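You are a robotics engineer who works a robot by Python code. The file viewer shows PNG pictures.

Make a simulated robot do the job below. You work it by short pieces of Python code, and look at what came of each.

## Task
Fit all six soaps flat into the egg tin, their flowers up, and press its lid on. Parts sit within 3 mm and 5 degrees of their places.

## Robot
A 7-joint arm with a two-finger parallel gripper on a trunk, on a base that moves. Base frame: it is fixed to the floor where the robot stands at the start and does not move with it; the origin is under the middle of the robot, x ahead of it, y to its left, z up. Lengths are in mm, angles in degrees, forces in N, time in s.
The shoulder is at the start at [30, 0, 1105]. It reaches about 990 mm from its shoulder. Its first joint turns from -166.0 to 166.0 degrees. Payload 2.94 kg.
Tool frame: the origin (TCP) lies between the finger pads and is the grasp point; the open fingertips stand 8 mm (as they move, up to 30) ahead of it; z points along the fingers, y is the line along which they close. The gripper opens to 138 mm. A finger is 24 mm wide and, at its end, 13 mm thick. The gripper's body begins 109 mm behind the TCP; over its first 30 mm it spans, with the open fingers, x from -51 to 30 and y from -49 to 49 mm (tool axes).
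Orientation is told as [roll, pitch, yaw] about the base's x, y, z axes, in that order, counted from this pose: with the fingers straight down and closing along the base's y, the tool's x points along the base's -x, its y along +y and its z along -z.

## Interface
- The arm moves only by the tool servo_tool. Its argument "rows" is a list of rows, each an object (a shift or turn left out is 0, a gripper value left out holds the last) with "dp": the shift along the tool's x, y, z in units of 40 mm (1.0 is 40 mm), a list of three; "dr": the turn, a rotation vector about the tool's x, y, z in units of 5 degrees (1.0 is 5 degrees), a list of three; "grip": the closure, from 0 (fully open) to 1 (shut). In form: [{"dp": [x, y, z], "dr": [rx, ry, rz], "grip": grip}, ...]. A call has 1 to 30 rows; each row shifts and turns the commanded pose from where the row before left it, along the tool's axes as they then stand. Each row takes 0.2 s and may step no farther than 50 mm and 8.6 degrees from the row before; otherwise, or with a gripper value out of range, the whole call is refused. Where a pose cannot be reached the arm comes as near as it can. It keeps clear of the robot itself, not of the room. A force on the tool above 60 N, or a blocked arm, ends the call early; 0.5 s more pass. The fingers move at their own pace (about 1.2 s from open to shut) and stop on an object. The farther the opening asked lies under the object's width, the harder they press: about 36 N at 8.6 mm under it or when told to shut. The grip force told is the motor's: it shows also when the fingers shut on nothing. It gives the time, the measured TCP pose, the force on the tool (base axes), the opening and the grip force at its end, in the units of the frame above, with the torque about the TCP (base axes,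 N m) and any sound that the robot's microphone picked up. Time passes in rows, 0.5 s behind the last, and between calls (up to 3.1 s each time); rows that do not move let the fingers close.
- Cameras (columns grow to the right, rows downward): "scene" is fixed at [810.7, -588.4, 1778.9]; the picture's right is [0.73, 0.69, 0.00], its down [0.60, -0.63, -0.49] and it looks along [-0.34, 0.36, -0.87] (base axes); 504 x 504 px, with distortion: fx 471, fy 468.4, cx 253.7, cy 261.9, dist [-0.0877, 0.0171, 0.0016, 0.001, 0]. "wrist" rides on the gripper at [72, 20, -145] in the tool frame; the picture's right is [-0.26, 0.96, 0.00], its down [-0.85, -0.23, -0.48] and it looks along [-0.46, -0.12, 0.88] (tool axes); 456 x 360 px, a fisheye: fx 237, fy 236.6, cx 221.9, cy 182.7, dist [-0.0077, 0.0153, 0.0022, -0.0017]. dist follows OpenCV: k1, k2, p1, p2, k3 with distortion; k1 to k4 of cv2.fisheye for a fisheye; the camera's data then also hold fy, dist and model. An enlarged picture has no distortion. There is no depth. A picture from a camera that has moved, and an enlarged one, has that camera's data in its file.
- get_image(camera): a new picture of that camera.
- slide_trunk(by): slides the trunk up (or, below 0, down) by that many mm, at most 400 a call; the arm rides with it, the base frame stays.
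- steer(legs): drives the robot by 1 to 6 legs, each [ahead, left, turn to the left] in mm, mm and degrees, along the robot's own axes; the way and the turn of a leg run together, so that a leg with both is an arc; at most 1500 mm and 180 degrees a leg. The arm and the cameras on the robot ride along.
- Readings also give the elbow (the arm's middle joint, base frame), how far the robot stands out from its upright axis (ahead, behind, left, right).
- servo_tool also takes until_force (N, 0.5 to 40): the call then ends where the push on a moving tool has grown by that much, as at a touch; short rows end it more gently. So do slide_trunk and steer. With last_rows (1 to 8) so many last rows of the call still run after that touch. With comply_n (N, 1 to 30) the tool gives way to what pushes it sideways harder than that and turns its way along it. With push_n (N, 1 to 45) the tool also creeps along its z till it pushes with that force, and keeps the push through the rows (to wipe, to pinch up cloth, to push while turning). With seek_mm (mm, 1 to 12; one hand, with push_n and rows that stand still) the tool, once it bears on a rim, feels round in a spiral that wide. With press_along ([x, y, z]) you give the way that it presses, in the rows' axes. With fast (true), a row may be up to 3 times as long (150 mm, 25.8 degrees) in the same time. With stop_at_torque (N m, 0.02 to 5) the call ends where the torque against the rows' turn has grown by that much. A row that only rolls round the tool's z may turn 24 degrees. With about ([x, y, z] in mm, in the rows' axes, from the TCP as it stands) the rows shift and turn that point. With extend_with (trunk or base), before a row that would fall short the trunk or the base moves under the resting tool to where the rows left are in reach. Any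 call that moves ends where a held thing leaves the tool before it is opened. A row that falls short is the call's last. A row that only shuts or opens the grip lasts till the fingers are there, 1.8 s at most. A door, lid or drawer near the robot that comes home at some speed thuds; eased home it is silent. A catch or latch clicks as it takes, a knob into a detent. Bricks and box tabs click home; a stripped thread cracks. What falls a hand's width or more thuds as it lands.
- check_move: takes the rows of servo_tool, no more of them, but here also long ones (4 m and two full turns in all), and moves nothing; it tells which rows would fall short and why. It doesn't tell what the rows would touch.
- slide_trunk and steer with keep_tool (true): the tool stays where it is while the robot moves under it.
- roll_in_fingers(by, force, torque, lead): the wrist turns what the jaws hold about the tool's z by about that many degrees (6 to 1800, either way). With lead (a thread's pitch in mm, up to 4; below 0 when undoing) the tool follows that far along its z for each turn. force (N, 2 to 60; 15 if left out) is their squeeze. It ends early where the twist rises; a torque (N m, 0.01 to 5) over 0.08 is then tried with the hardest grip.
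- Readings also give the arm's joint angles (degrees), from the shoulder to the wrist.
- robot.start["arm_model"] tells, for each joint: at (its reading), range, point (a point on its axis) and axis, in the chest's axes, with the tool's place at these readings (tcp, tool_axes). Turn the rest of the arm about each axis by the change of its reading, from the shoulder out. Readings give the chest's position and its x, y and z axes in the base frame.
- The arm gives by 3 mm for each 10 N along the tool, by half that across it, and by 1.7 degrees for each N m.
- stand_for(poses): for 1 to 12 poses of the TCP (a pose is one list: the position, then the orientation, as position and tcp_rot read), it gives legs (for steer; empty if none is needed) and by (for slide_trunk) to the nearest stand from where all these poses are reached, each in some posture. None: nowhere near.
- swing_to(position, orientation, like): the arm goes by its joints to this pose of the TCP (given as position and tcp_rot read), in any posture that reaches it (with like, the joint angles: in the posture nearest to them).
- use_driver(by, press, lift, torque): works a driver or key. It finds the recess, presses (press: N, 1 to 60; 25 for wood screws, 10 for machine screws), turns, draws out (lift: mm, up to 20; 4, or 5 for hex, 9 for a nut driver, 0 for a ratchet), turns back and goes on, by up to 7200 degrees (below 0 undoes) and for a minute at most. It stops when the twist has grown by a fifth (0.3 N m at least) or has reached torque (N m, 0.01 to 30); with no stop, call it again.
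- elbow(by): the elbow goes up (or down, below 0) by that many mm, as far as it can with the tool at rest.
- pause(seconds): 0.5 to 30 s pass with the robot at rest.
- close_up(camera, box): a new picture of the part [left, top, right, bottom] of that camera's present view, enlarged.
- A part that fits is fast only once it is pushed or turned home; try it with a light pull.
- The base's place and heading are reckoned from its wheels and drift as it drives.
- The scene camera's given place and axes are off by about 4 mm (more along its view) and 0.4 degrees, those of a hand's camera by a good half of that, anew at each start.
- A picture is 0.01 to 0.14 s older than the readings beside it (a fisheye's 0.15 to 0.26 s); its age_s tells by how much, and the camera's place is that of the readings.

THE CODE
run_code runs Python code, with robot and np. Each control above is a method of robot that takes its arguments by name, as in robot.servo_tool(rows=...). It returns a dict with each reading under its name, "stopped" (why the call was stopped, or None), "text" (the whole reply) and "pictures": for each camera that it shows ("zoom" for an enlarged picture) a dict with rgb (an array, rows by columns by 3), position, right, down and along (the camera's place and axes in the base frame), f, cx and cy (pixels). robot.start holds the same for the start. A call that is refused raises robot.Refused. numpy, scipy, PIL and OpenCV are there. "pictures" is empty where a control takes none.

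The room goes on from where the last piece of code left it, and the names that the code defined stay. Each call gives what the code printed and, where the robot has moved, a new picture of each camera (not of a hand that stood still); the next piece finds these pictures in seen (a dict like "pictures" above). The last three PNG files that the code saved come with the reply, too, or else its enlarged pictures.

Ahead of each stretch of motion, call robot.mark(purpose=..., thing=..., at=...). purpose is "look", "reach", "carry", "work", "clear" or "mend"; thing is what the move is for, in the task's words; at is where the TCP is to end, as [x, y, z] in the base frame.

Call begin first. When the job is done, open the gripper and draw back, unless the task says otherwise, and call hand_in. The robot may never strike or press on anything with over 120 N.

Request:
begin()

```text
The code runs in /workdir/runs/start0.
time: 0.0
position: [103.4, -315.8, 1163.1]
tcp_rot: [0.0, 0.0, -0.1]
force: [-0.9, 0.4, 0.6]
wrist_torque: [-0.01, 0.0, 0.01]
finger_gap: 137.8
finger_force: 0.1
joint angles: [11.1, -18.2, -52.1, 110.2, -14.4, 81.5, -59.6]
elbow: [-66.0, -9.9, 1453.2]
trunk travel left (down, up): [-326.0, 128.0]
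robot x, y, heading: [-0.4, -1.5, -0.4]
stands out: [283.0, 283.0, 283.0, 409.0]
chest position: [0.5, 0.9, 1105.3]
chest axes: [[1.0, 0.0, 0.0], [0.0, 1.0, 0.0], [0.0, 0.0, 1.0]]
at 0 s; pictures: scene, wrist
```

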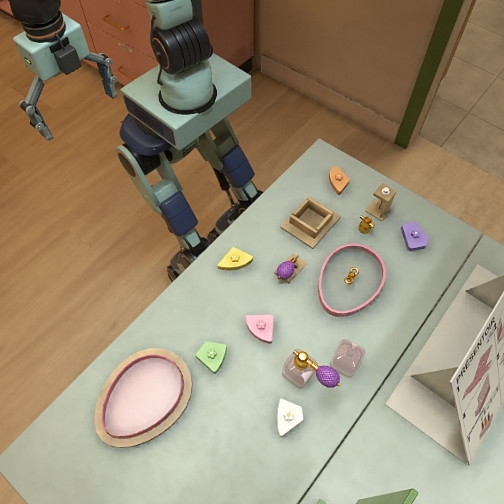

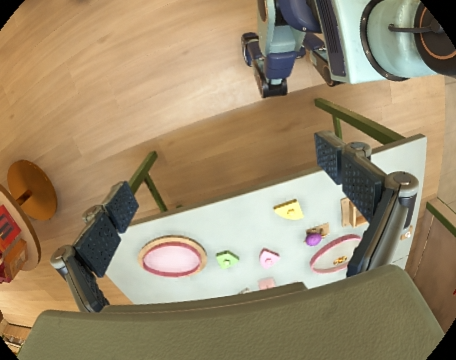

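```python
print(robot.start.keys())
for k,v in robot.start.items():
    if k!='pictures': print(k, v)
for k,p in robot.start['pictures'].items():
    print(k,{a:b for a,b in p.items() if a!='rgb'})
from PIL import Image
Z={}
for n,b in dict(a=[80,320,240,480],b=[290,150,450,330],c=[200,230,390,450]).items():
    r=robot.close_up(camera='scene',box=b)
    z=r['pictures']['zoom'];Z[n]=z
    print({a:b for a,b in z.items() if a!='rgb'},z['rgb'].shape)
```

```text
dict_keys(['stopped', 'text', 'time', 'position', 'tcp_rot', 'force', 'wrist_torque', 'finger_gap', 'finger_force', 'joint angles', 'elbow', 'trunk travel left (down, up)', 'robot x, y, heading', 'stands out', 'chest position', 'chest axes', 'pictures', 'arm_model'])
stopped None
text time: 0.0
position: [103.4, -315.8, 1163.1]
tcp_rot: [0.0, 0.0, -0.1]
force: [-0.9, 0.4, 0.6]
wrist_torque: [-0.01, 0.0, 0.01]
finger_gap: 137.8
finger_force: 0.1
joint angles: [11.1, -18.2, -52.1, 110.2, -14.4, 81.5, -59.6]
elbow: [-66.0, -9.9, 1453.2]
trunk travel left (down, up): [-326.0, 128.0]
robot x, y, heading: [-0.4, -1.5, -0.4]
stands out: [283.0, 283.0, 283.0, 409.0]
chest position: [0.5, 0.9, 1105.3]
chest axes: [[1.0, 0.0, 0.0], [0.0, 1.0, 0.0], [0.0, 0.0, 1.0]]
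time 0.0
position [103.4, -315.8, 1163.1]
tcp_rot [0.0, 0.0, -0.1]
force [-0.9, 0.4, 0.6]
wrist_torque [-0.01, 0.0, 0.01]
finger_gap 137.8
finger_force 0.1
joint angles [11.1, -18.2, -52.1, 110.2, -14.4, 81.5, -59.6]
elbow [-66.0, -9.9, 1453.2]
trunk travel left (down, up) [-326.0, 128.0]
robot x, y, heading [-0.4, -1.5, -0.4]
stands out [283.0, 283.0, 283.0, 409.0]
chest position [0.5, 0.9, 1105.3]
chest axes [[1.0, 0.0, 0.0], [0.0, 1.0, 0.0], [0.0, 0.0, 1.0]]
arm_model {'at': [11.13, -18.23, -52.12, 110.15, -14.43, 81.54, -59.62], 'range': [[-164.0, 164.0], [-84.0, 118.0], [-147.0, 147.0], [2.0, 147.0], [-164.0, 164.0], [-115.0, 115.0], [-172.0, 172.0]], 'point': [[30.0, 0.0, -140.0], [30.0, 0.0, 0.0], [-3.1, 6.5, 102.6], [-66.1, -8.6, 348.5], [-15.0, -112.7, 364.8], [103.9, -315.9, 329.8], [104.0, -315.9, 259.8]], 'axis': [[0.0, 0.0, -1.0], [0.1931, 0.9812, 0.0], [-0.3069, 0.0604, 0.9498], [0.8541, 0.4578, 0.2469], [0.4999, -0.8535, -0.1469], [0.8629, 0.5053, 0.0003], [0.0004, -0.0001, -1.0]], 'slides': [False, False, False, False, False, False, False], 'tcp': [104.0, -315.9, 57.8], 'tool_axes': [[-1.0, 0.0005, -0.0004], [0.0005, 1.0, -0.0001], [0.0004, -0.0001, -1.0]]}
scene {'position': array([ 810.7, -588.4, 1778.9]), 'right': array([0.7259, 0.6878, 0.    ]), 'down': array([ 0.5989, -0.632 , -0.4918]), 'along': array([-0.3383,  0.357 , -0.8707]), 'f': 471.0, 'cx': 253.7, 'cy': 261.9, 'fy': 468.4, 'dist': array([-0.0877,  0.0171,  0.0016,  0.001 ,  0.    ]), 'model': 'radial', 'age_s': 0.035}
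wrist {'position': array([  31.9, -297.4, 1308.2]), 'right': array([ 2.630e-01,  9.648e-01, -7.000e-04]), 'down': array([ 0.8485, -0.2309,  0.4761]), 'along': array([ 0.4592, -0.1258, -0.8793]), 'f': 237.0, 'cx': 221.9, 'cy': 182.7, 'fy': 236.6, 'dist': array([-0.0077,  0.0153,  0.0022, -0.0017]), 'model': 'fisheye', 'age_s': 0.204}
{'position': array([ 810.7, -588.4, 1778.9]), 'right': array([0.7259, 0.6878, 0.    ]), 'down': array([ 0.5989, -0.632 , -0.4918]), 'along': array([-0.3383,  0.357 , -0.8707]), 'f': 1419.3, 'cx': 542.6, 'cy': -176.3, 'age_s': 0.035} (504, 504, 3)
{'position': array([ 810.7, -588.4, 1778.9]), 'right': array([0.7259, 0.6878, 0.    ]), 'down': array([ 0.5989, -0.632 , -0.4918]), 'along': array([-0.3383,  0.357 , -0.8707]), 'f': 1287.0, 'cx': -71.3, 'cy': 314.3, 'age_s': 0.035} (504, 504, 3)
{'position': array([ 810.7, -588.4, 1778.9]), 'right': array([0.7259, 0.6878, 0.    ]), 'down': array([ 0.5989, -0.632 , -0.4918]), 'along': array([-0.3383,  0.357 , -0.8707]), 'f': 1055.1, 'cx': 157.5, 'cy': 72.4, 'age_s': 0.035} (504, 504, 3)
at 0 s; pictures: 002_zoom.png, 003_zoom.png, 004_zoom.png
```

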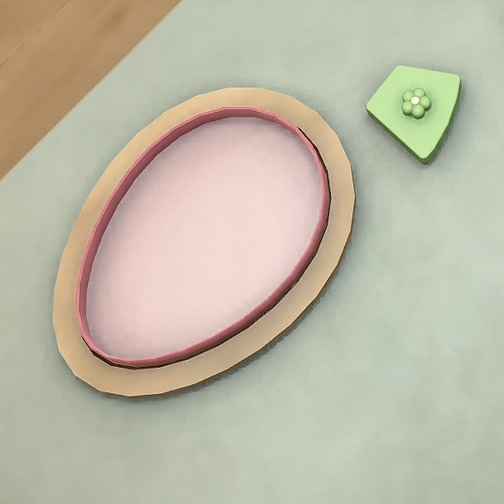

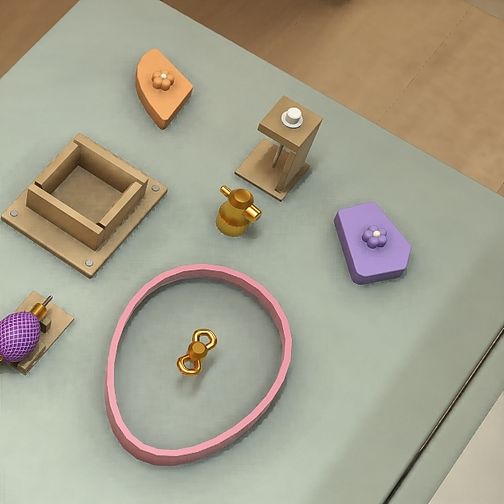

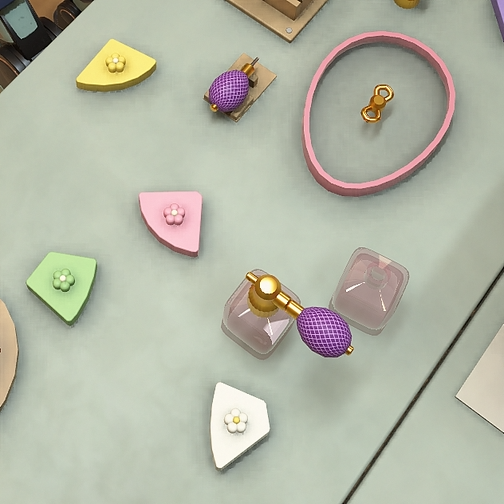

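```python
import cv2
cen=dict(yellow=(235,259),pink=(261,327),green=(211,356),white=(289,417),orange=(339,179),purple=(414,236))
def zoom(cam,c,h):
    b=[int(c[0]-h),int(c[1]-h),int(c[0]+h),int(c[1]+h)]
    return robot.close_up(camera=cam,box=b)['pictures']['zoom']
for n,c in cen.items():
    Z[n]=zoom('scene',c,28)
    print(n,Z[n]['f'],Z[n]['cx'],Z[n]['cy'])
im=np.vstack([np.hstack([Z[n]['rgb'] for n in list(cen)[:3]]),np.hstack([Z[n]['rgb'] for n in list(cen)[3:]])])
Image.fromarray(im).save('soaps.png')
Z['tin']=zoom('scene',(144,397),54)
Z['lid']=zoom('scene',(352,279),42)
Image.fromarray(np.hstack([Z['tin']['rgb'],Z['lid']['rgb']])).resize((2016,1008),Image.LANCZOS).save('tinlid.png')
Z['w1']=robot.close_up(camera='wrist',box=[125,210,245,305])['pictures']['zoom']
Z['w2']=robot.close_up(camera='wrist',box=[250,190,370,285])['pictures']['zoom']
Image.fromarray(np.hstack([Z['w1']['rgb'],Z['w2']['rgb']])).resize((1824,720),Image.LANCZOS).save('w.png')
for n in ['w1','w2']:print({a:b for a,b in Z[n].items() if a!='rgb'},Z[n]['rgb'].shape)
```

```text
yellow 4215.1 419.8 278.2
pink 4195.2 186.8 -332.6
green 4162.4 631.9 -588.4
white 4092.0 -58.2 -1116.5
orange 4136.5 -502.9 989.9
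purple 4098.3 -1158.5 482.9
{'position': array([  31.9, -297.4, 1308.2]), 'right': array([ 2.630e-01,  9.648e-01, -7.000e-04]), 'down': array([ 0.8485, -0.2309,  0.4761]), 'along': array([ 0.4592, -0.1258, -0.8793]), 'f': 774.7, 'cx': 372.3, 'cy': -52.7, 'age_s': 0.204} (456, 456, 3)
{'position': array([  31.9, -297.4, 1308.2]), 'right': array([ 2.630e-01,  9.648e-01, -7.000e-04]), 'down': array([ 0.8485, -0.2309,  0.4761]), 'along': array([ 0.4592, -0.1258, -0.8793]), 'f': 689.5, 'cx': -82.5, 'cy': 30.9, 'age_s': 0.204} (456, 456, 3)
at 0 s; pictures: soaps.png, w.png
```

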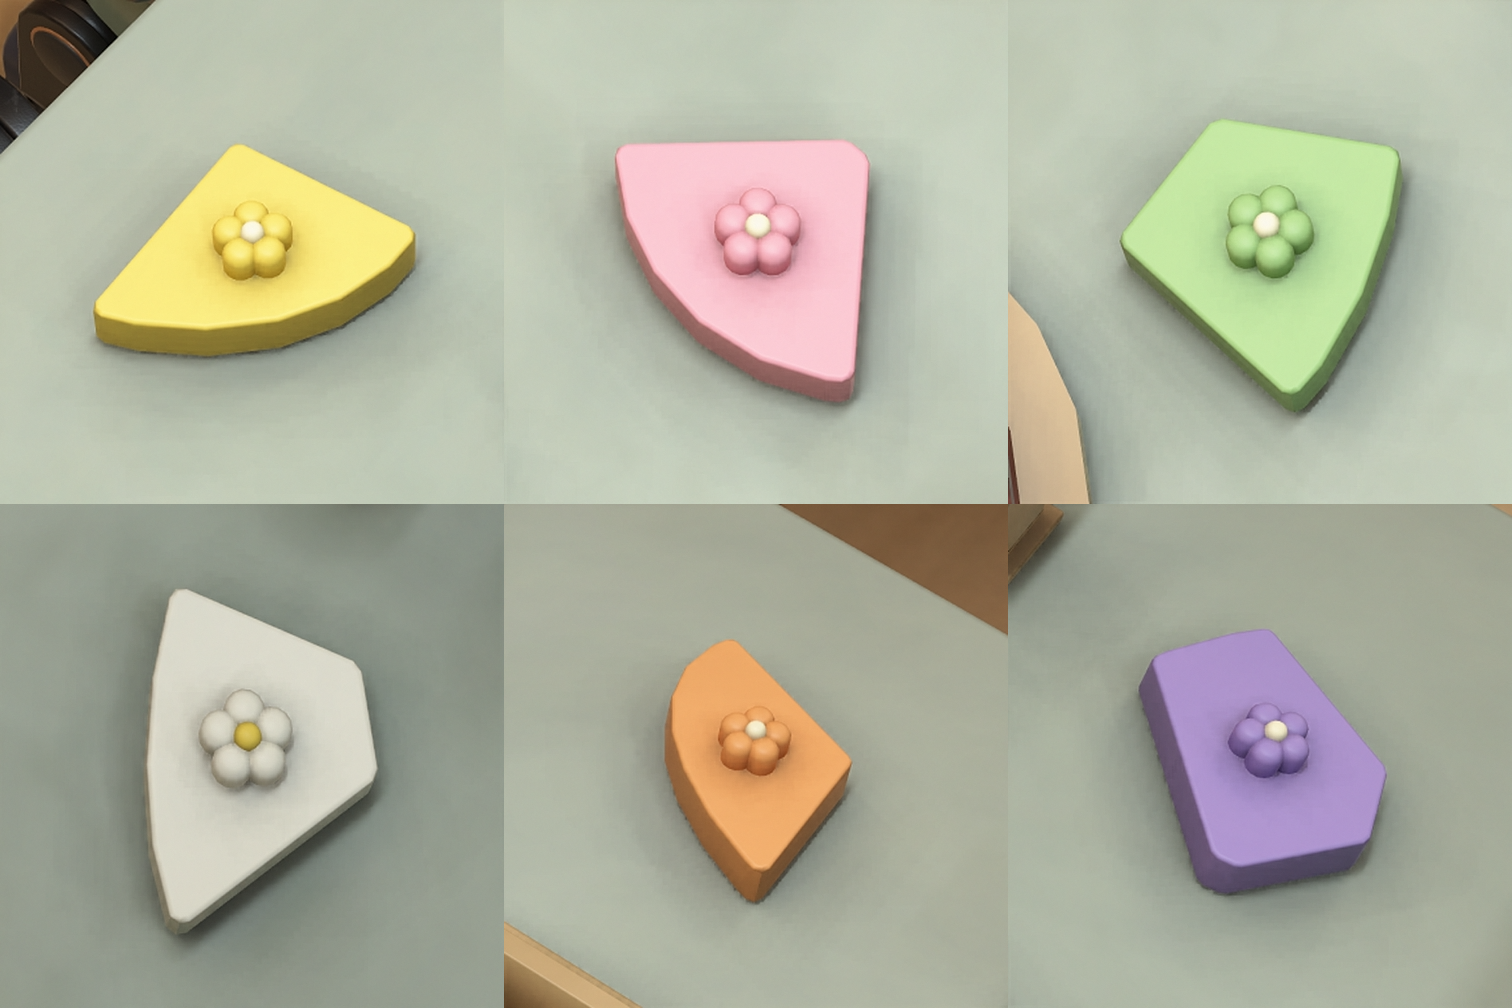

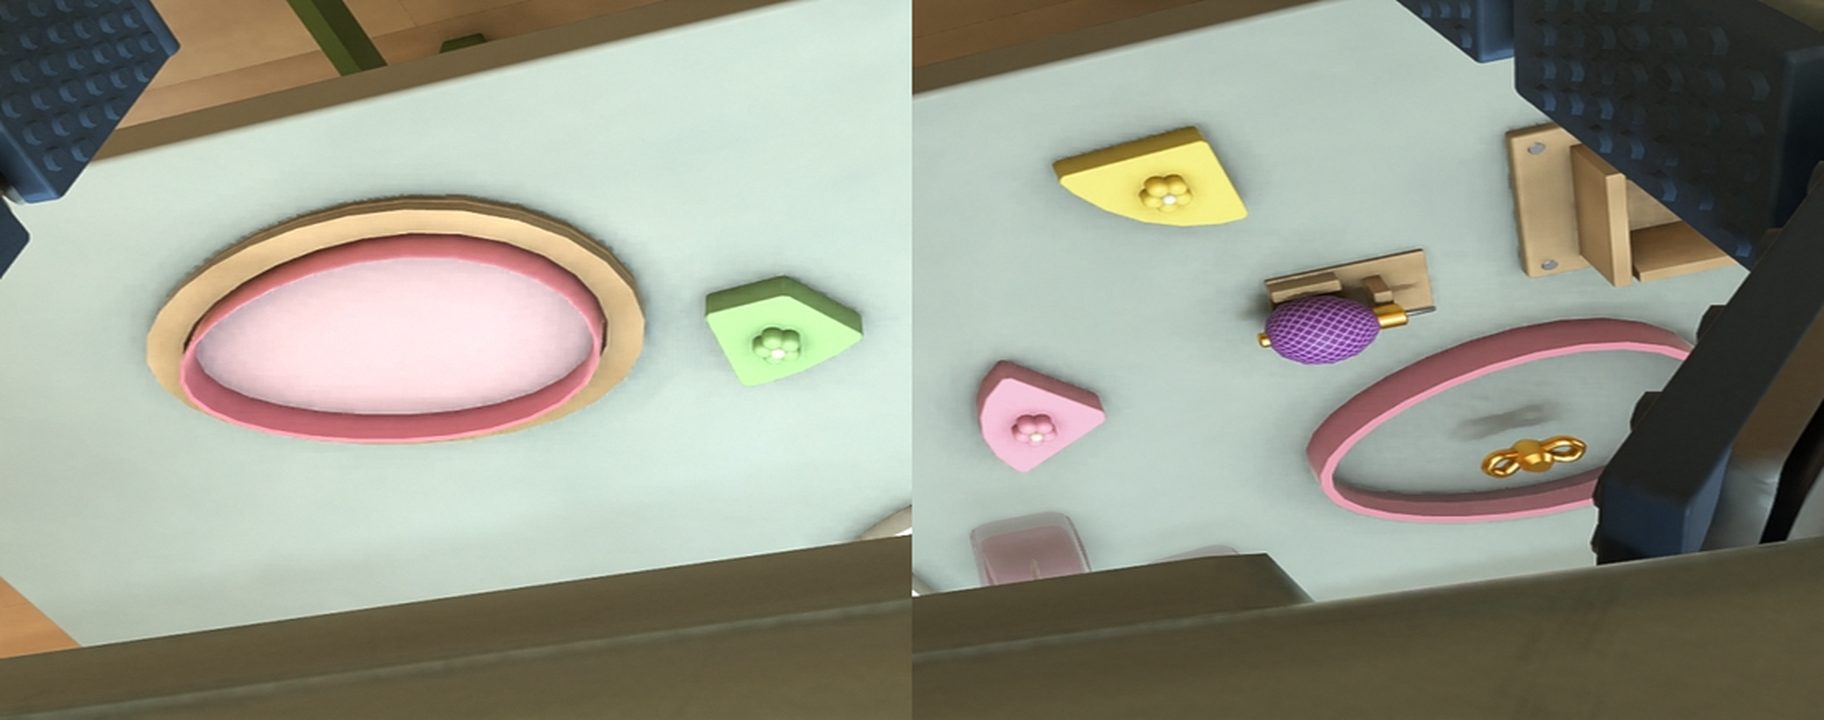

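```python
def ray(c,u,v):
    x=(u-c['cx'])/c['f']; y=(v-c['cy'])/c.get('fy',c['f'])
    if 'dist' in c:
        K=np.array([[c['f'],0,c['cx']],[0,c['fy'],c['cy']],[0,0,1.]])
        p=np.array([[[u,v]]],float)
        if c['model']=='fisheye': x,y=cv2.fisheye.undistortPoints(p,K,np.array(c['dist'],float))[0,0]
        else: x,y=cv2.undistortPoints(p,K,np.array(c['dist'],float))[0,0]
    d=x*np.array(c['right'])+y*np.array(c['down'])+np.array(c['along'])
    return np.array(c['position'],float),d/np.linalg.norm(d)
def onz(c,u,v,z):
    o,d=ray(c,u,v); return o+d*(z-o[2])/d[2]
def tri(rs):
    A=np.zeros((3,3));b=np.zeros(3)
    for o,d in rs:
        M=np.eye(3)-np.outer(d,d);A+=M;b+=M@o
    p=np.linalg.solve(A,b)
    return p,[round(float(np.linalg.norm(np.cross(p-o,d))),2) for o,d in rs]
def proj(c,P):
    P=np.atleast_2d(P)-c['position']
    M=np.array([c['right'],c['down'],c['along']]).T
    q=P@np.linalg.inv(M).T
    if 'dist' in c:
        K=np.array([[c['f'],0,c['cx']],[0,c['fy'],c['cy']],[0,0,1.]])
        if c['model']=='fisheye': return cv2.fisheye.projectPoints(q[None].astype(float),np.zeros(3),np.zeros(3),K,np.array(c['dist'],float))[0][0]
        return cv2.projectPoints(q,np.zeros(3),np.zeros(3),K,np.array(c['dist'],float))[0][:,0]
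    return np.c_[q[:,0]/q[:,2]*c['f']+c['cx'],q[:,1]/q[:,2]*c['f']+c['cy']]
np.set_printoptions(precision=2,suppress=True)
s=456/720
print(tri([ray(Z['yellow'],252,231),ray(Z['w2'],(1169-912)/2,200*s)]))
print(tri([ray(Z['pink'],757-504,225),ray(Z['w2'],(1036-912)/2,437*s)]))
print(tri([ray(Z['green'],1266-1008,223),ray(Z['w1'],778/2,354*s)]))
print('corners')
print(tri([ray(Z['yellow'],97,305),ray(Z['w2'],(1059-912)/2,177*s)]))
print(tri([ray(Z['yellow'],97,337),ray(Z['w2'],(1054-912)/2,162*s)]))
print(tri([ray(Z['yellow'],413,233),ray(Z['w2'],(1247-912)/2,216*s)]))
print(tri([ray(Z['green'],1292-1008,391),ray(Z['w1'],747/2,385*s)]))
Image.fromarray(np.hstack([Z['tin']['rgb'],Z['lid']['rgb']])).resize((1512,756),Image.LANCZOS).save('tinlid.png')
Image.fromarray(robot.start['pictures']['scene']['rgb']).resize((1008,1008),Image.LANCZOS).save('sc.png')
z=robot.close_up(camera='scene',box=[380,260,504,470])['pictures']['zoom']
Image.fromarray(z['rgb']).save('card.png')
```

```text
(array([ 406.53, -221.54,  843.43]), [2.66, 2.66])
(array([ 564.29, -303.15,  844.87]), [1.97, 1.97])
(array([ 533.78, -421.05,  844.47]), [1.09, 1.09])
corners
(array([ 388.49, -261.4 ,  832.68]), [1.76, 1.76])
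(array([ 388.82, -261.81,  817.88]), [2.89, 2.89])
(array([ 433.17, -189.48,  834.29]), [2.86, 2.86])
(array([ 564.09, -442.93,  834.86]), [1.19, 1.19])
at 0 s; pictures: tinlid.png, sc.png, card.png
```

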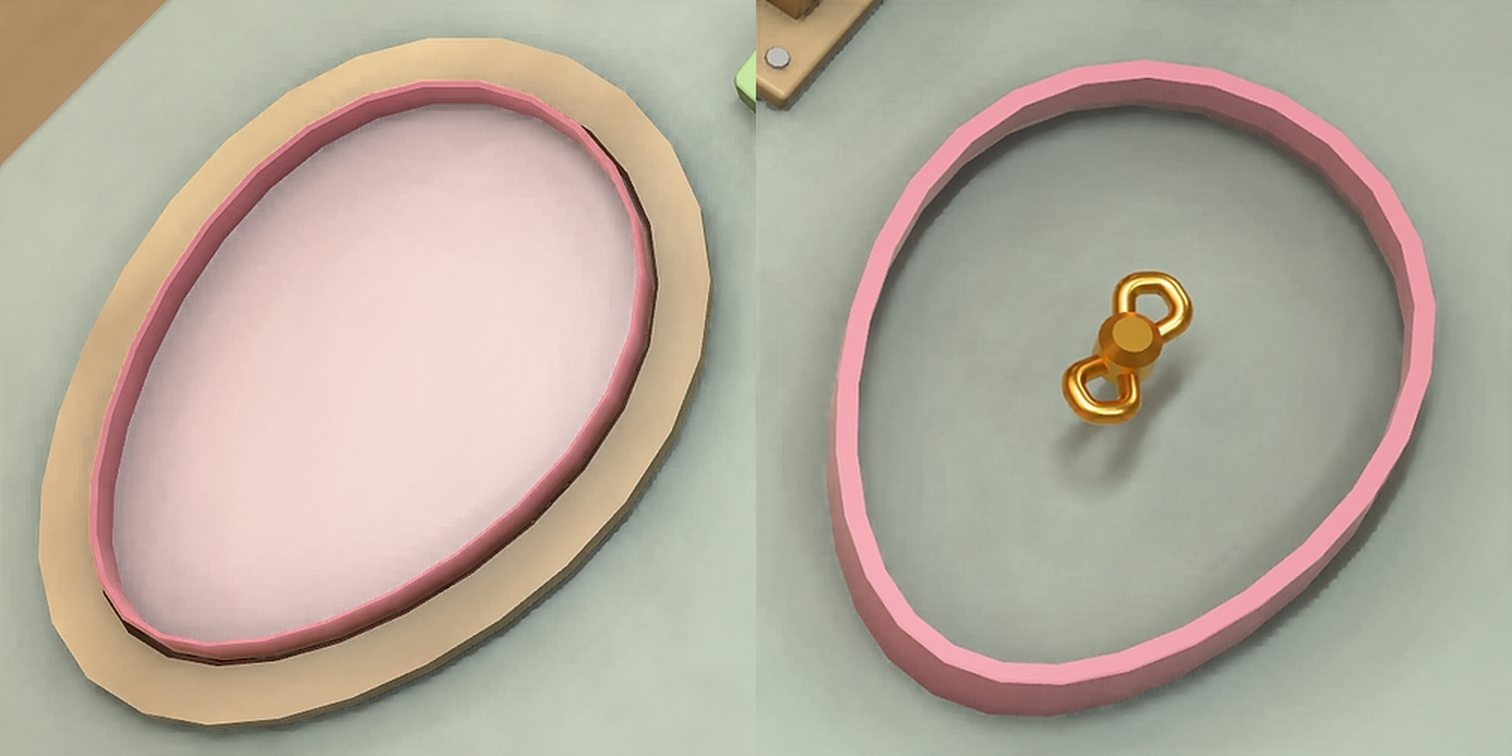

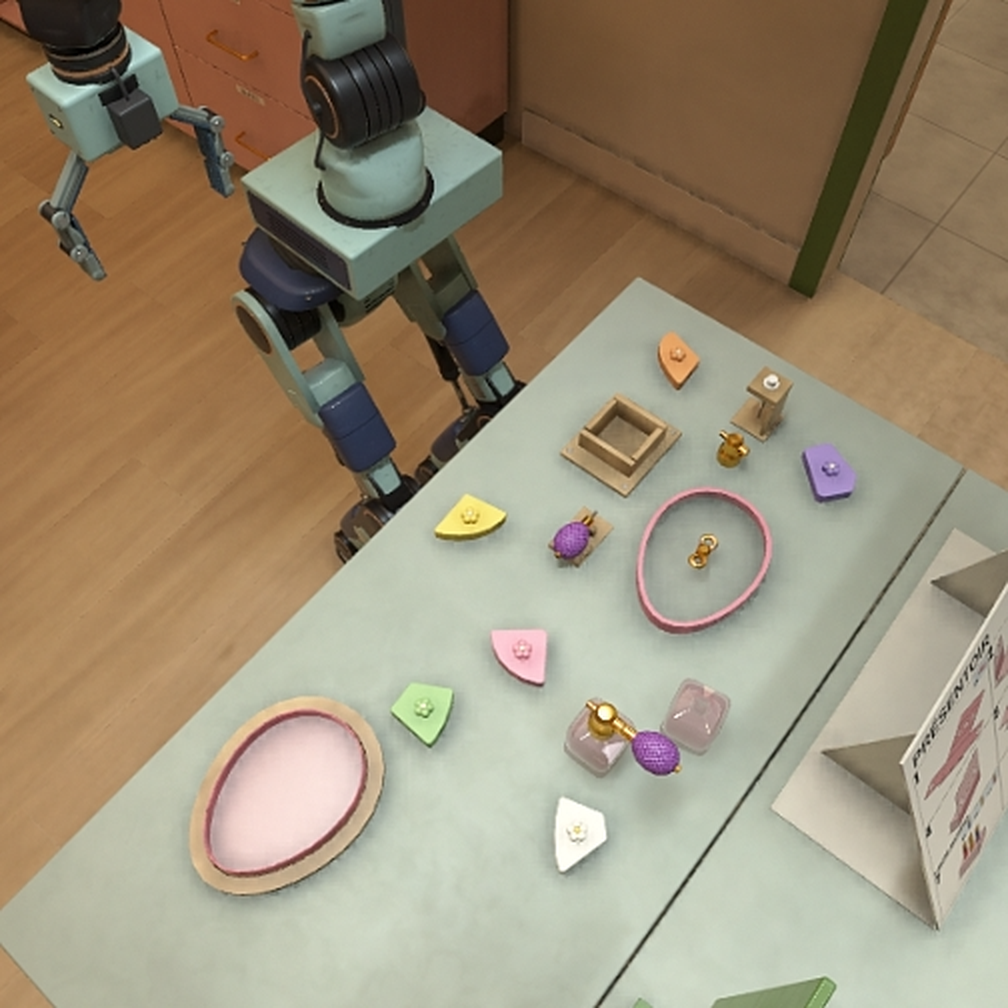

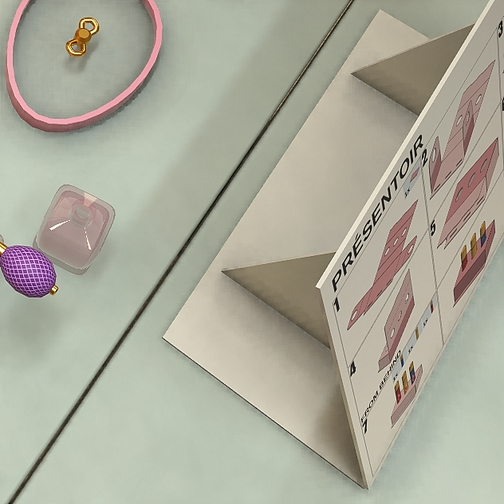

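```python
def rect(c,ctr,z,half,s):
    n=int(2*half*s)
    g=(np.arange(n)+0.5)/s-half
    # top view: image right=+x, image up=+y
    X,Y=np.meshgrid(ctr[0]+g,ctr[1]-g)
    uv=proj(c,np.c_[X.ravel(),Y.ravel(),np.full(n*n,z)]).reshape(n,n,2).astype(np.float32)
    return cv2.remap(c['rgb'],uv[...,0],uv[...,1],cv2.INTER_CUBIC)
names=list(cen)
fl=dict(yellow=(252,231),pink=(253,225),green=(258,223),white=(247,232),orange=(251,225),purple=(267,226))
F={n:onz(Z[n],*fl[n],844.5) for n in names}
print(F)
ims=[rect(Z[n],F[n],834,55,5) for n in names]
Image.fromarray(np.vstack([np.hstack(ims[:3]),np.hstack(ims[3:])])).save('soaps_r.png')
tc=onz(Z['tin'],252,245,840);lc=onz(Z['lid'],252,245,840);print(tc,lc)
Image.fromarray(np.hstack([rect(Z['tin'],tc,840,115,3.5),rect(Z['lid'],lc,840,115,3.5)])).save('tl_r.png')
```

```text
{'yellow': array([ 406.89, -224.77,  844.5 ]), 'pink': array([ 563.9 , -305.05,  844.5 ]), 'green': array([ 533.48, -422.11,  844.5 ]), 'white': array([ 732.17, -407.43,  844.5 ]), 'orange': array([431.14, 129.66, 844.5 ]), 'purple': array([673.46, 119.02, 844.5 ])}
[ 498.51 -578.95  840.  ] [635.73 -80.88 840.  ]
at 0 s; pictures: soaps_r.png, tl_r.png
```

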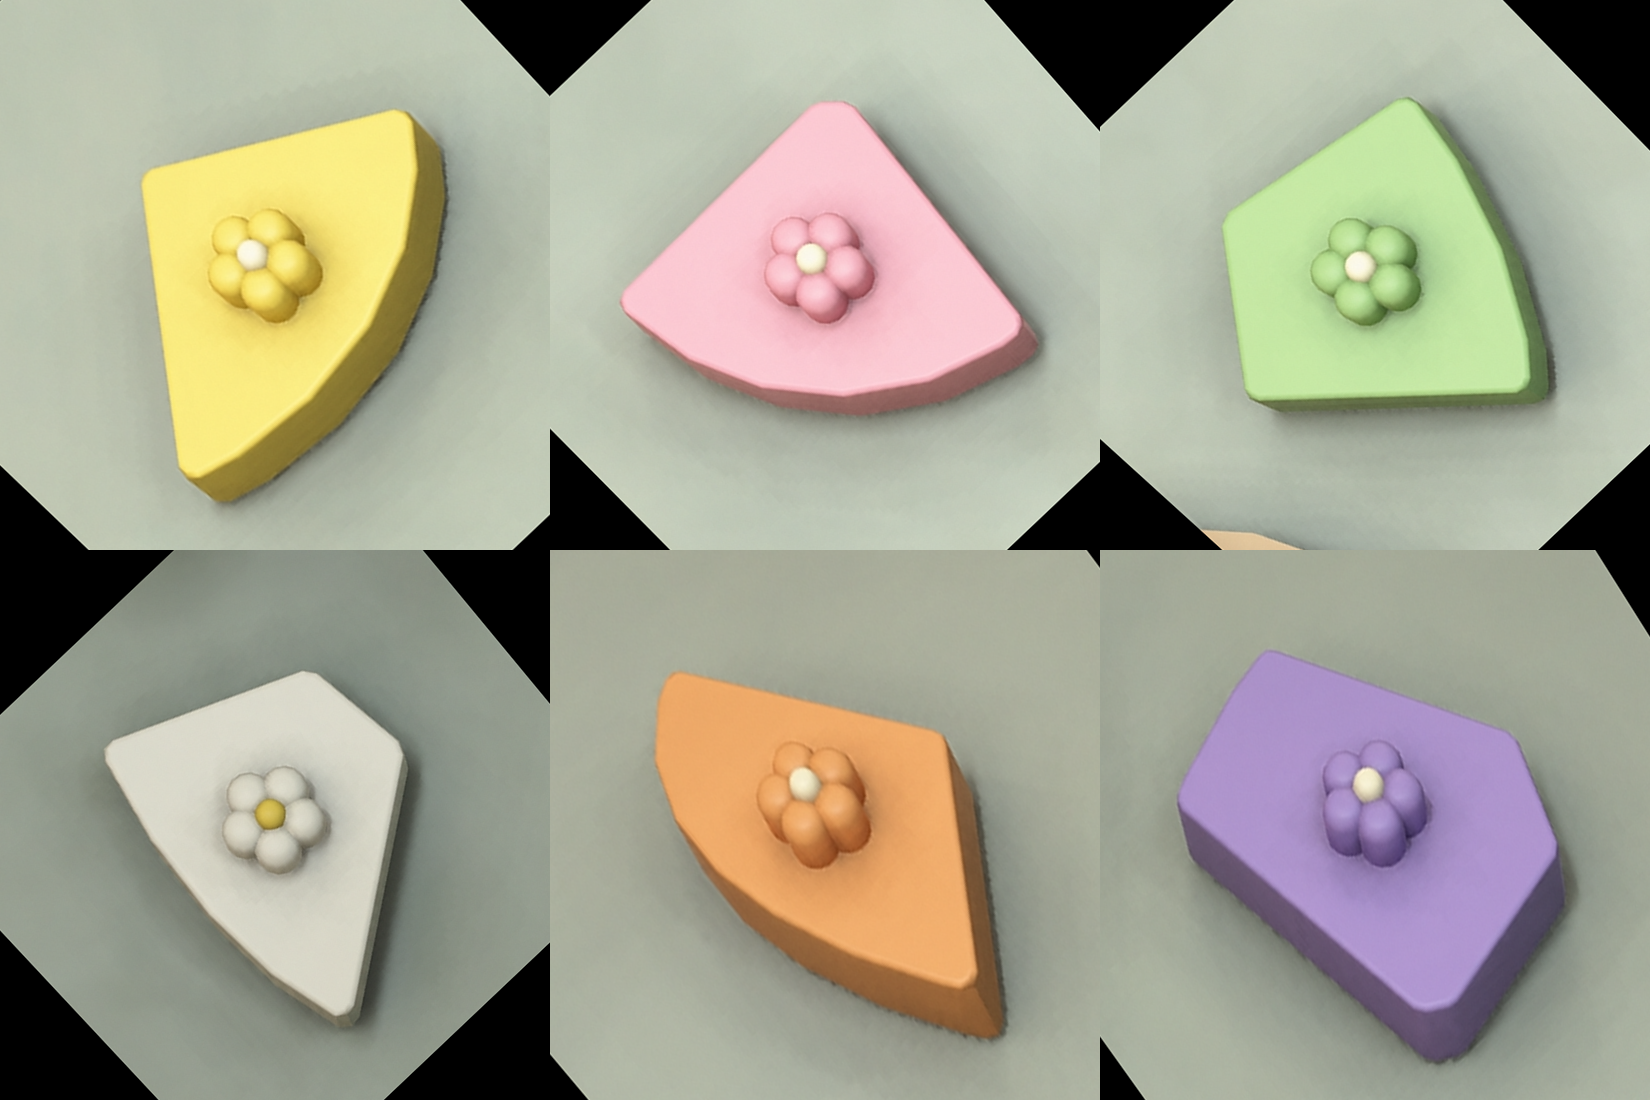

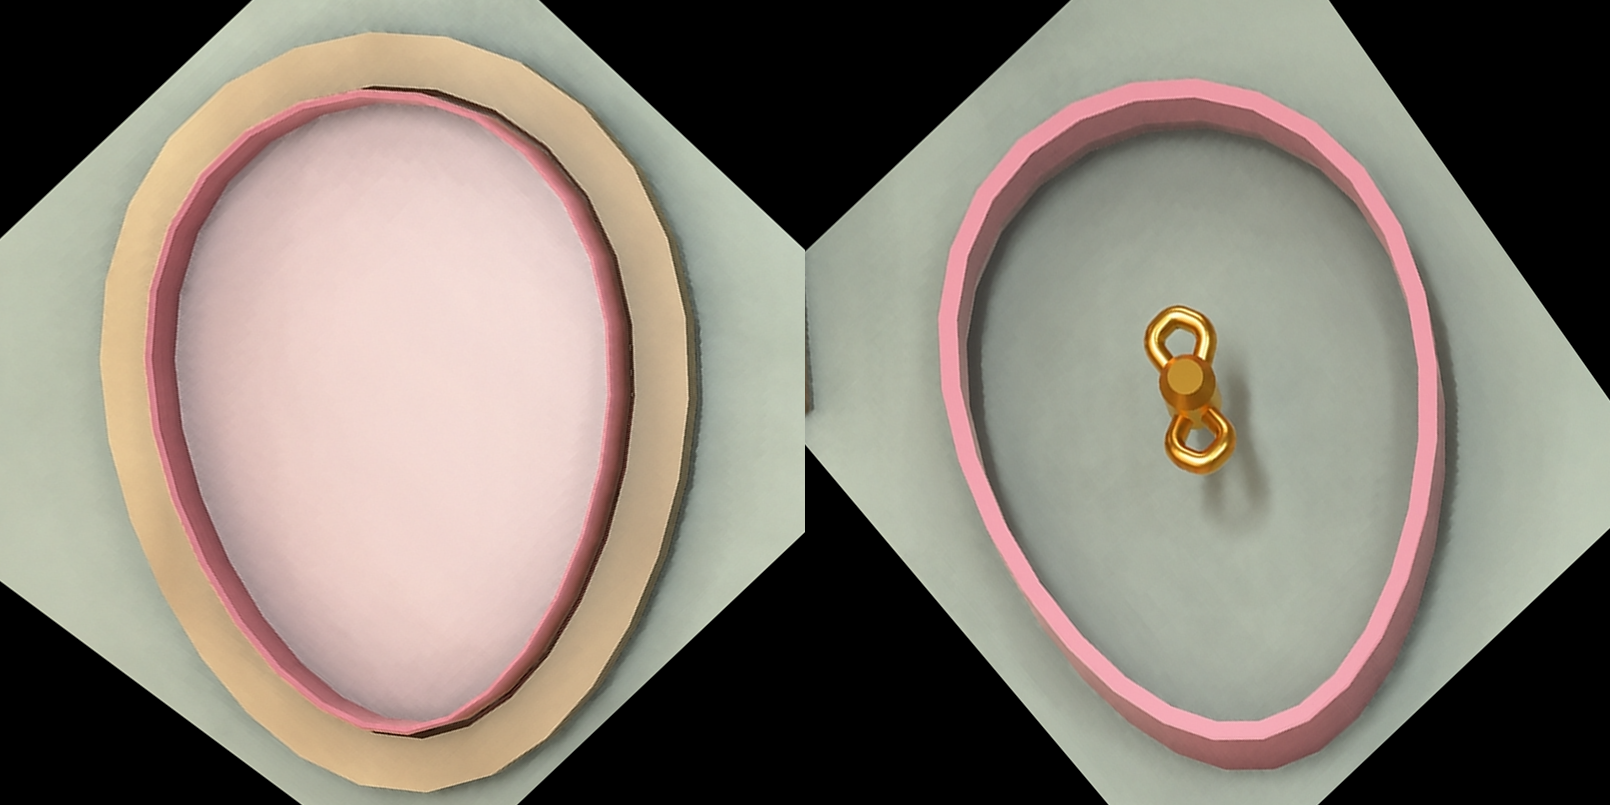

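```python
pp=dict(
yellow=[(142,180),(150,170),(397,110),(410,119),(417,168),(404,252),(367,332),(308,402),(236,455),(196,478),(180,467)],
pink=[(621,301),(626,291),(815,106),(828,102),(843,102),(855,110),(1018,316),(1020,327),(1008,338),(930,378),(848,391),(764,385),(689,358),(626,313)],
green=[(1224,226),(1228,214),(1403,98),(1416,101),(1459,169),(1499,250),(1523,340),(1529,380),(1519,391),(1259,400),(1246,389)],
white=[(105,755),(111,741),(301,671),(317,674),(398,741),(403,756),(352,1008),(337,1015),(279,980),(210,915),(152,837)],
orange=[(668,680),(679,672),(936,731),(945,740),(976,975),(962,988),(922,982),(850,950),(779,910),(720,870),(677,820),(656,763),(659,705)],
purple=[(1266,651),(1276,650),(1507,731),(1517,740),(1557,838),(1556,853),(1456,1000),(1445,1008),(1425,1009),(1415,1003),(1181,811),(1179,797),(1200,750),(1230,695),(1258,657)])
arcs=dict(yellow=range(3,10),pink=range(7,14),green=range(3,8),white=[7,8,9,10,0],orange=[5,6,7,8,9,10,11,12,0],purple=[11,12,13,14])
S={}
for i,n in enumerate(names):
    a=np.array(pp[n],float)-[550*(i%3),550*(i//3)]
    S[n]=np.c_[(a[:,0]+.5-275)/5,-(a[:,1]+.5-275)/5]
    M=cv2.moments(S[n].astype(np.float32));print(n,M['m00'],M['m10']/M['m00'],M['m01']/M['m00'])
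Image.fromarray(rect(Z['tin'],tc,840,100,7)).save('tin_r.png')
Image.fromarray(rect(Z['w1'],tc,840,100,7)).save('tin_w.png')
```

```text
yellow 2643.1600007438665 -0.3555464052919786 0.4148762137482034
pink 2722.26009445429 -0.3156958813657556 0.5354467410505007
green 2627.1999971389773 -0.34951051198530936 -0.019574292242380876
white 2446.760088148119 -0.04057676063170702 0.48673295299843194
orange 2593.2600122833255 -0.07826928283915238 1.0734886626602158
purple 3264.46003376484 0.09094204463643976 1.3182099170347517
at 0 s; pictures: tin_r.png, tin_w.png
```

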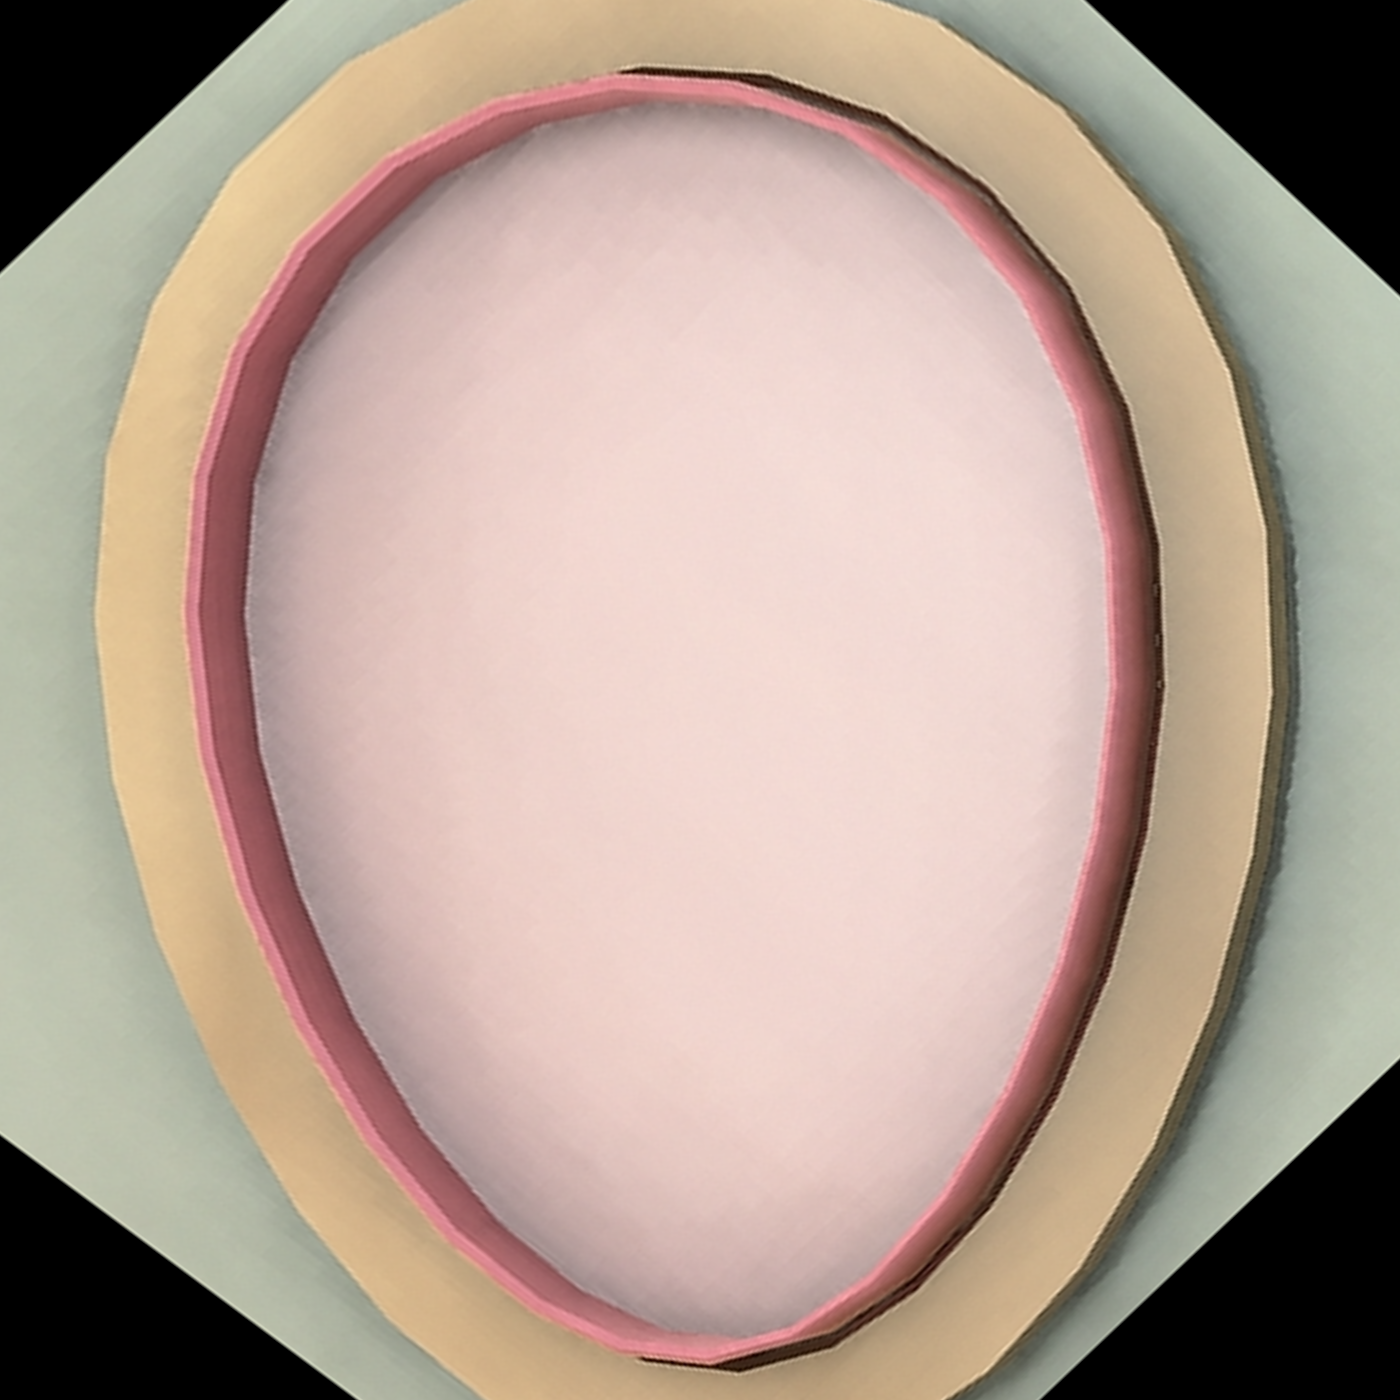

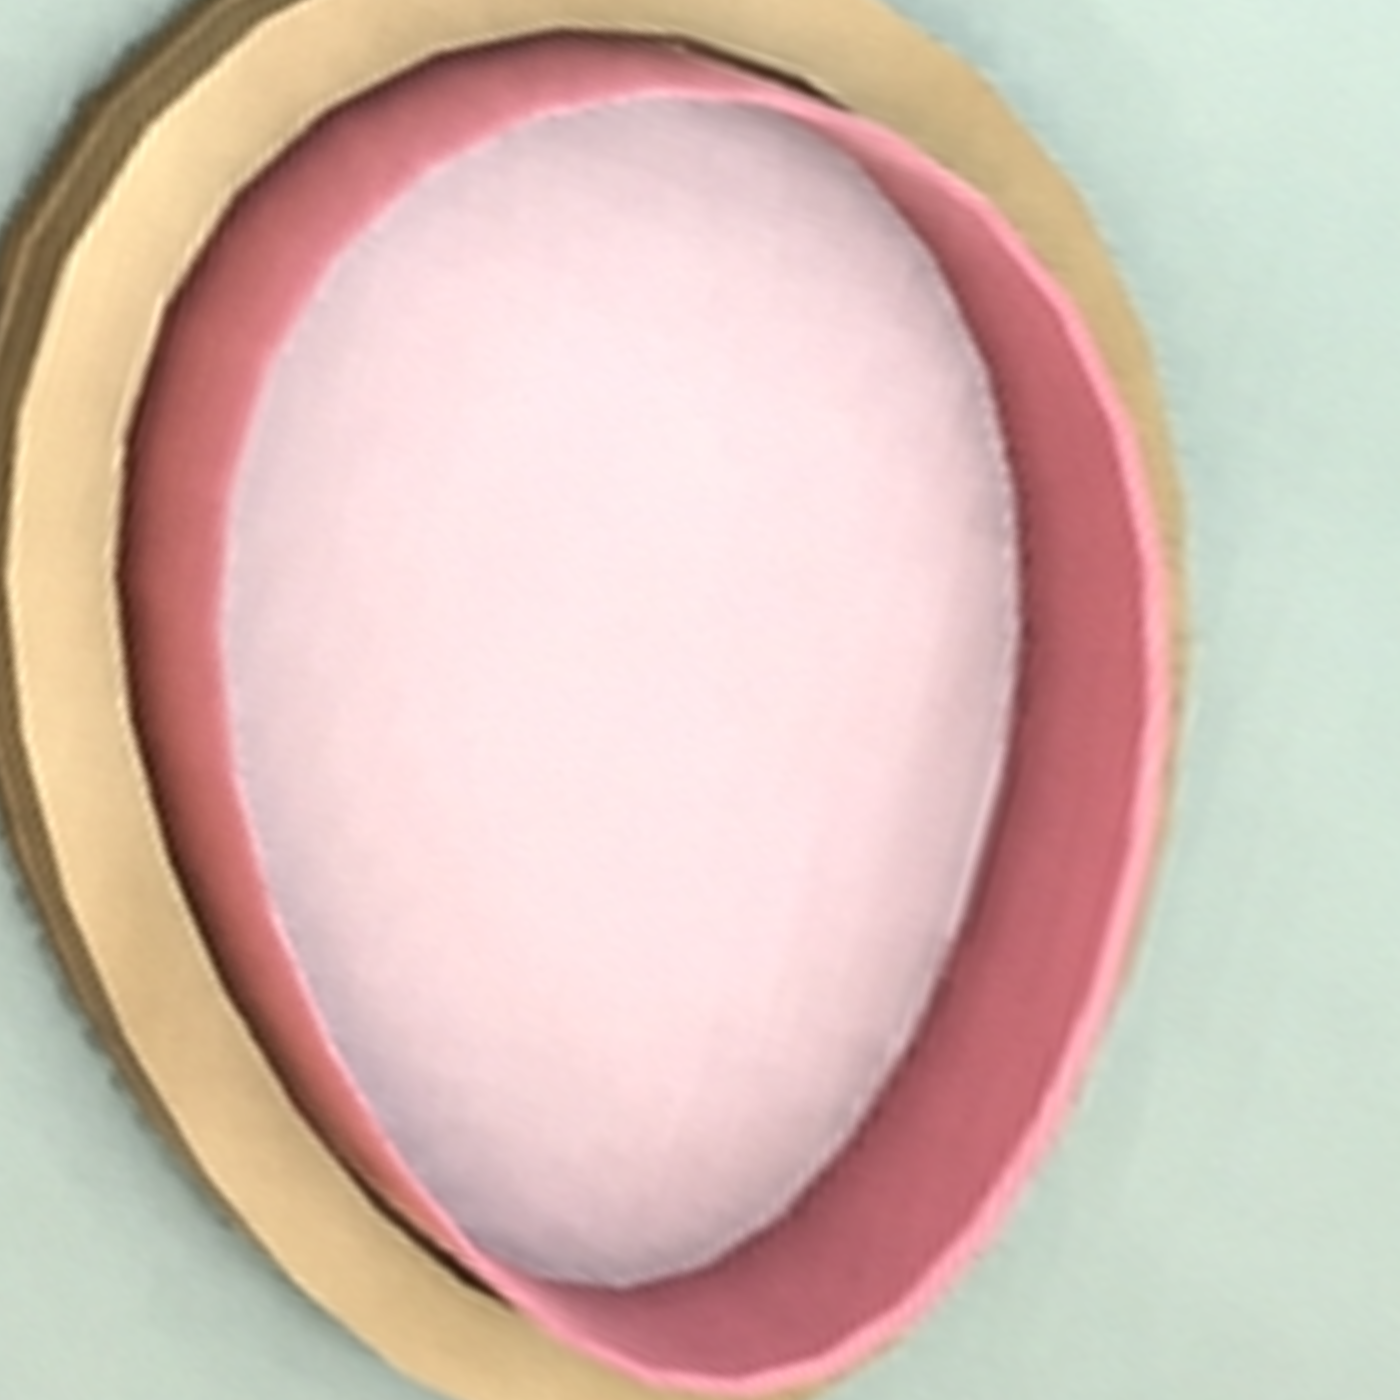

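```python
from scipy.optimize import least_squares, minimize
import itertools
tp=np.array([(708,1349),(790,1327),(868,1280),(942,1195),(1004,1092),(1057,965),(1093,830),(1110,686),(1106,545),(1077,412),(1025,297),(950,205),(856,136),(740,92),(620,88),(502,112),(395,166),(304,252),(245,358),(209,478),(200,612),(217,757),(255,897),(313,1025),(380,1138),(457,1235),(541,1302),(625,1342)],float)
tw=np.c_[tc[0]+(tp[:,0]+.5-700)/7,tc[1]-(tp[:,1]+.5-700)/7]
sc=robot.start['pictures']['scene']
tw=sc['position'][:2]+(tw-sc['position'][:2])*(1778.9-843.5)/(1778.9-840)
def R2(a): a=np.radians(a);return np.array([[np.cos(a),-np.sin(a)],[np.sin(a),np.cos(a)]])
def egg(a,b,k):
    t=np.arange(28)*2*np.pi/28
    return np.c_[a*np.cos(t),b*np.sin(t)*(1-k*np.cos(t))]
f=lambda p:(egg(*p[3:])@R2(p[2]).T+p[:2]-tw).ravel()
r=least_squares(f,[495,-580,-86,90,64,.15]);print(r.x,r.x[5]*100,np.abs(r.fun).max(),r.fun.std())
T0=r.x[:3];E=egg(*r.x[3:]);EP=r.x[3:]
def ccw(P):
    return P if np.sum(P[:,0]*np.roll(P[:,1],-1)-P[:,1]*np.roll(P[:,0],-1))>0 else P[::-1]
def planes(P):
    P=ccw(P);d=np.roll(P,-1,0)-P;n=np.c_[d[:,1],-d[:,0]];n/=np.linalg.norm(n,axis=1)[:,None]
    return n,(n*P).sum(1)
def sd(P,Q):
    n,c=planes(P);return (Q@n.T-c).max(1)
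def sep(P,Q):
    n,c=planes(P);a=(Q@n.T-c).min(0).max()
    n,c=planes(Q);b=(P@n.T-c).min(0).max()
    return max(a,b)
def tf(P,p): return P@R2(p[2]).T+p[:2]
cand={}
for n in names:
    A=S[n][list(arcs[n])];A=np.vstack([A,(A[1:]+A[:-1])/2])
    m=A.mean(0);a0=np.degrees(np.arctan2(m[1],m[0]));out=[]
    for i in range(56):
        e=(E[i//2]+E[((i+1)//2)%28])/2;nn=planes(E)[0][i//2]
        a=np.degrees(np.arctan2(nn[1],nn[0]))-a0
        p0=np.r_[e-nn*1.5-R2(a)@m,a]
        q=least_squares(lambda p:sd(E,tf(A,p))+1.5,p0)
        if not any(np.linalg.norm(q.x[:2]-o[1][:2])<2 for o in out): out.append((np.sqrt((q.fun**2).mean()),q.x))
    out.sort(key=lambda o:o[0]);cand[n]=[o for o in out if o[0]<0.7]
    print(n,len(cand[n]),[(round(o[0],2),o[1].round(1)) for o in out[:5]])
best=[]
def rec(i,ch):
    if i==6:
        best.append((min(sep(tf(S[a],pa[1]),tf(S[b],pb[1])) for (a,pa),(b,pb) in itertools.combinations(ch,2)),ch));return
    n=['orange','yellow','pink','white','green','purple'][i]
    for o in cand[n]:
        if all(sep(tf(S[n],o[1]),tf(S[m],q[1]))>-7 for m,q in ch): rec(i+1,ch+[(n,o)])
rec(0,[]);best.sort(key=lambda b:-b[0]);print(len(best),[round(b[0],1) for b in best[:10]])
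col=dict(yellow=(240,220,80),pink=(250,170,190),green=(160,220,130),white=(220,220,215),orange=(240,150,70),purple=(160,120,210))
def draw(L,fn='layout.png'):
    im=np.full((800,1100,3),255,np.uint8)
    g=lambda P:np.round((P*[5,-5]+[550,400])*16).astype(np.int32)
    cv2.polylines(im,[g(E)],True,(200,0,60),1,cv2.LINE_AA,4)
    for n,p in L.items(): cv2.fillPoly(im,[g(tf(S[n],p))],col[n],cv2.LINE_AA,4)
    Image.fromarray(im).save(fn)
if best:
    L={n:o[1] for n,o in best[0][1]};print(L);draw(L)
```

```text
[ 494.61 -581.97  -85.82   90.17   64.03    0.18] 18.192626918011253 1.010030572285359 0.3342823928860795
yellow 3 [(np.float64(0.13), array([-45.1,  35.4, 150.7])), (np.float64(0.43), array([-52.1,  30. , 161.3])), (np.float64(0.66), array([-44.5, -35.7, -88.8])), (np.float64(0.72), array([ -54. ,  -28.2, -104. ])), (np.float64(0.73), array([-51.2, -30.8, -98.8]))]
pink 8 [(np.float64(0.13), array([-64.7,   4. , 266.3])), (np.float64(0.14), array([-64.5,  -6.1, -78.2])), (np.float64(0.14), array([-57.3,  22.7, 235.3])), (np.float64(0.15), array([-61.4, -16.1, -62.3])), (np.float64(0.15), array([-62.3,  13.8, 250.7]))]
green 21 [(np.float64(0.12), array([39.1, 24.1, 37.4])), (np.float64(0.15), array([   1. ,  -37.5, -103.7])), (np.float64(0.18), array([-7.2, 38.4, 62.8])), (np.float64(0.18), array([ -12.1,  -38.6, -111.8])), (np.float64(0.2), array([ 44.6, -20.7, -79.5]))]
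white 11 [(np.float64(0.14), array([ 41.2, -26.6,  80.4])), (np.float64(0.16), array([-12.6,  41.8, 229.8])), (np.float64(0.19), array([  1.2,  40.8, 221.2])), (np.float64(0.32), array([ -6.5, -41.6,  54.5])), (np.float64(0.41), array([ 17.4,  37.1, 212.7]))]
orange 1 [(np.float64(0.34), array([ 56.7,  17.7, 173.1])), (np.float64(1.5), array([-51.4, -32.7,   4.3])), (np.float64(1.54), array([-58.7, -25.2,  -9.5])), (np.float64(1.58), array([-66.9,   6.7, 302.4])), (np.float64(1.6), array([-67.3,  -3.9, 317.8]))]
purple 48 [(np.float64(0.09), array([   1.2,  -23.8, -231.2])), (np.float64(0.11), array([ 38.9,   8.4, -96.5])), (np.float64(0.12), array([ 28.6,  14.5, -88.3])), (np.float64(0.13), array([  41.6,   -6.6, -205.3])), (np.float64(0.14), array([  31.1,  -13.2, -213.7]))]
6 [np.float64(0.3), np.float64(-6.3), np.float64(-6.3), np.float64(-6.3), np.float64(-6.3), np.float64(-7.0)]
{'orange': array([ 56.69,  17.66, 173.15]), 'yellow': array([-45.13,  35.38, 150.72]), 'pink': array([-61.36, -16.07, -62.29]), 'white': array([ 41.19, -26.6 ,  80.36]), 'green': array([ -12.1 ,  -38.56, -111.78]), 'purple': array([  0.56,  23.95, -72.32])}
at 0 s; pictures: layout.png
```

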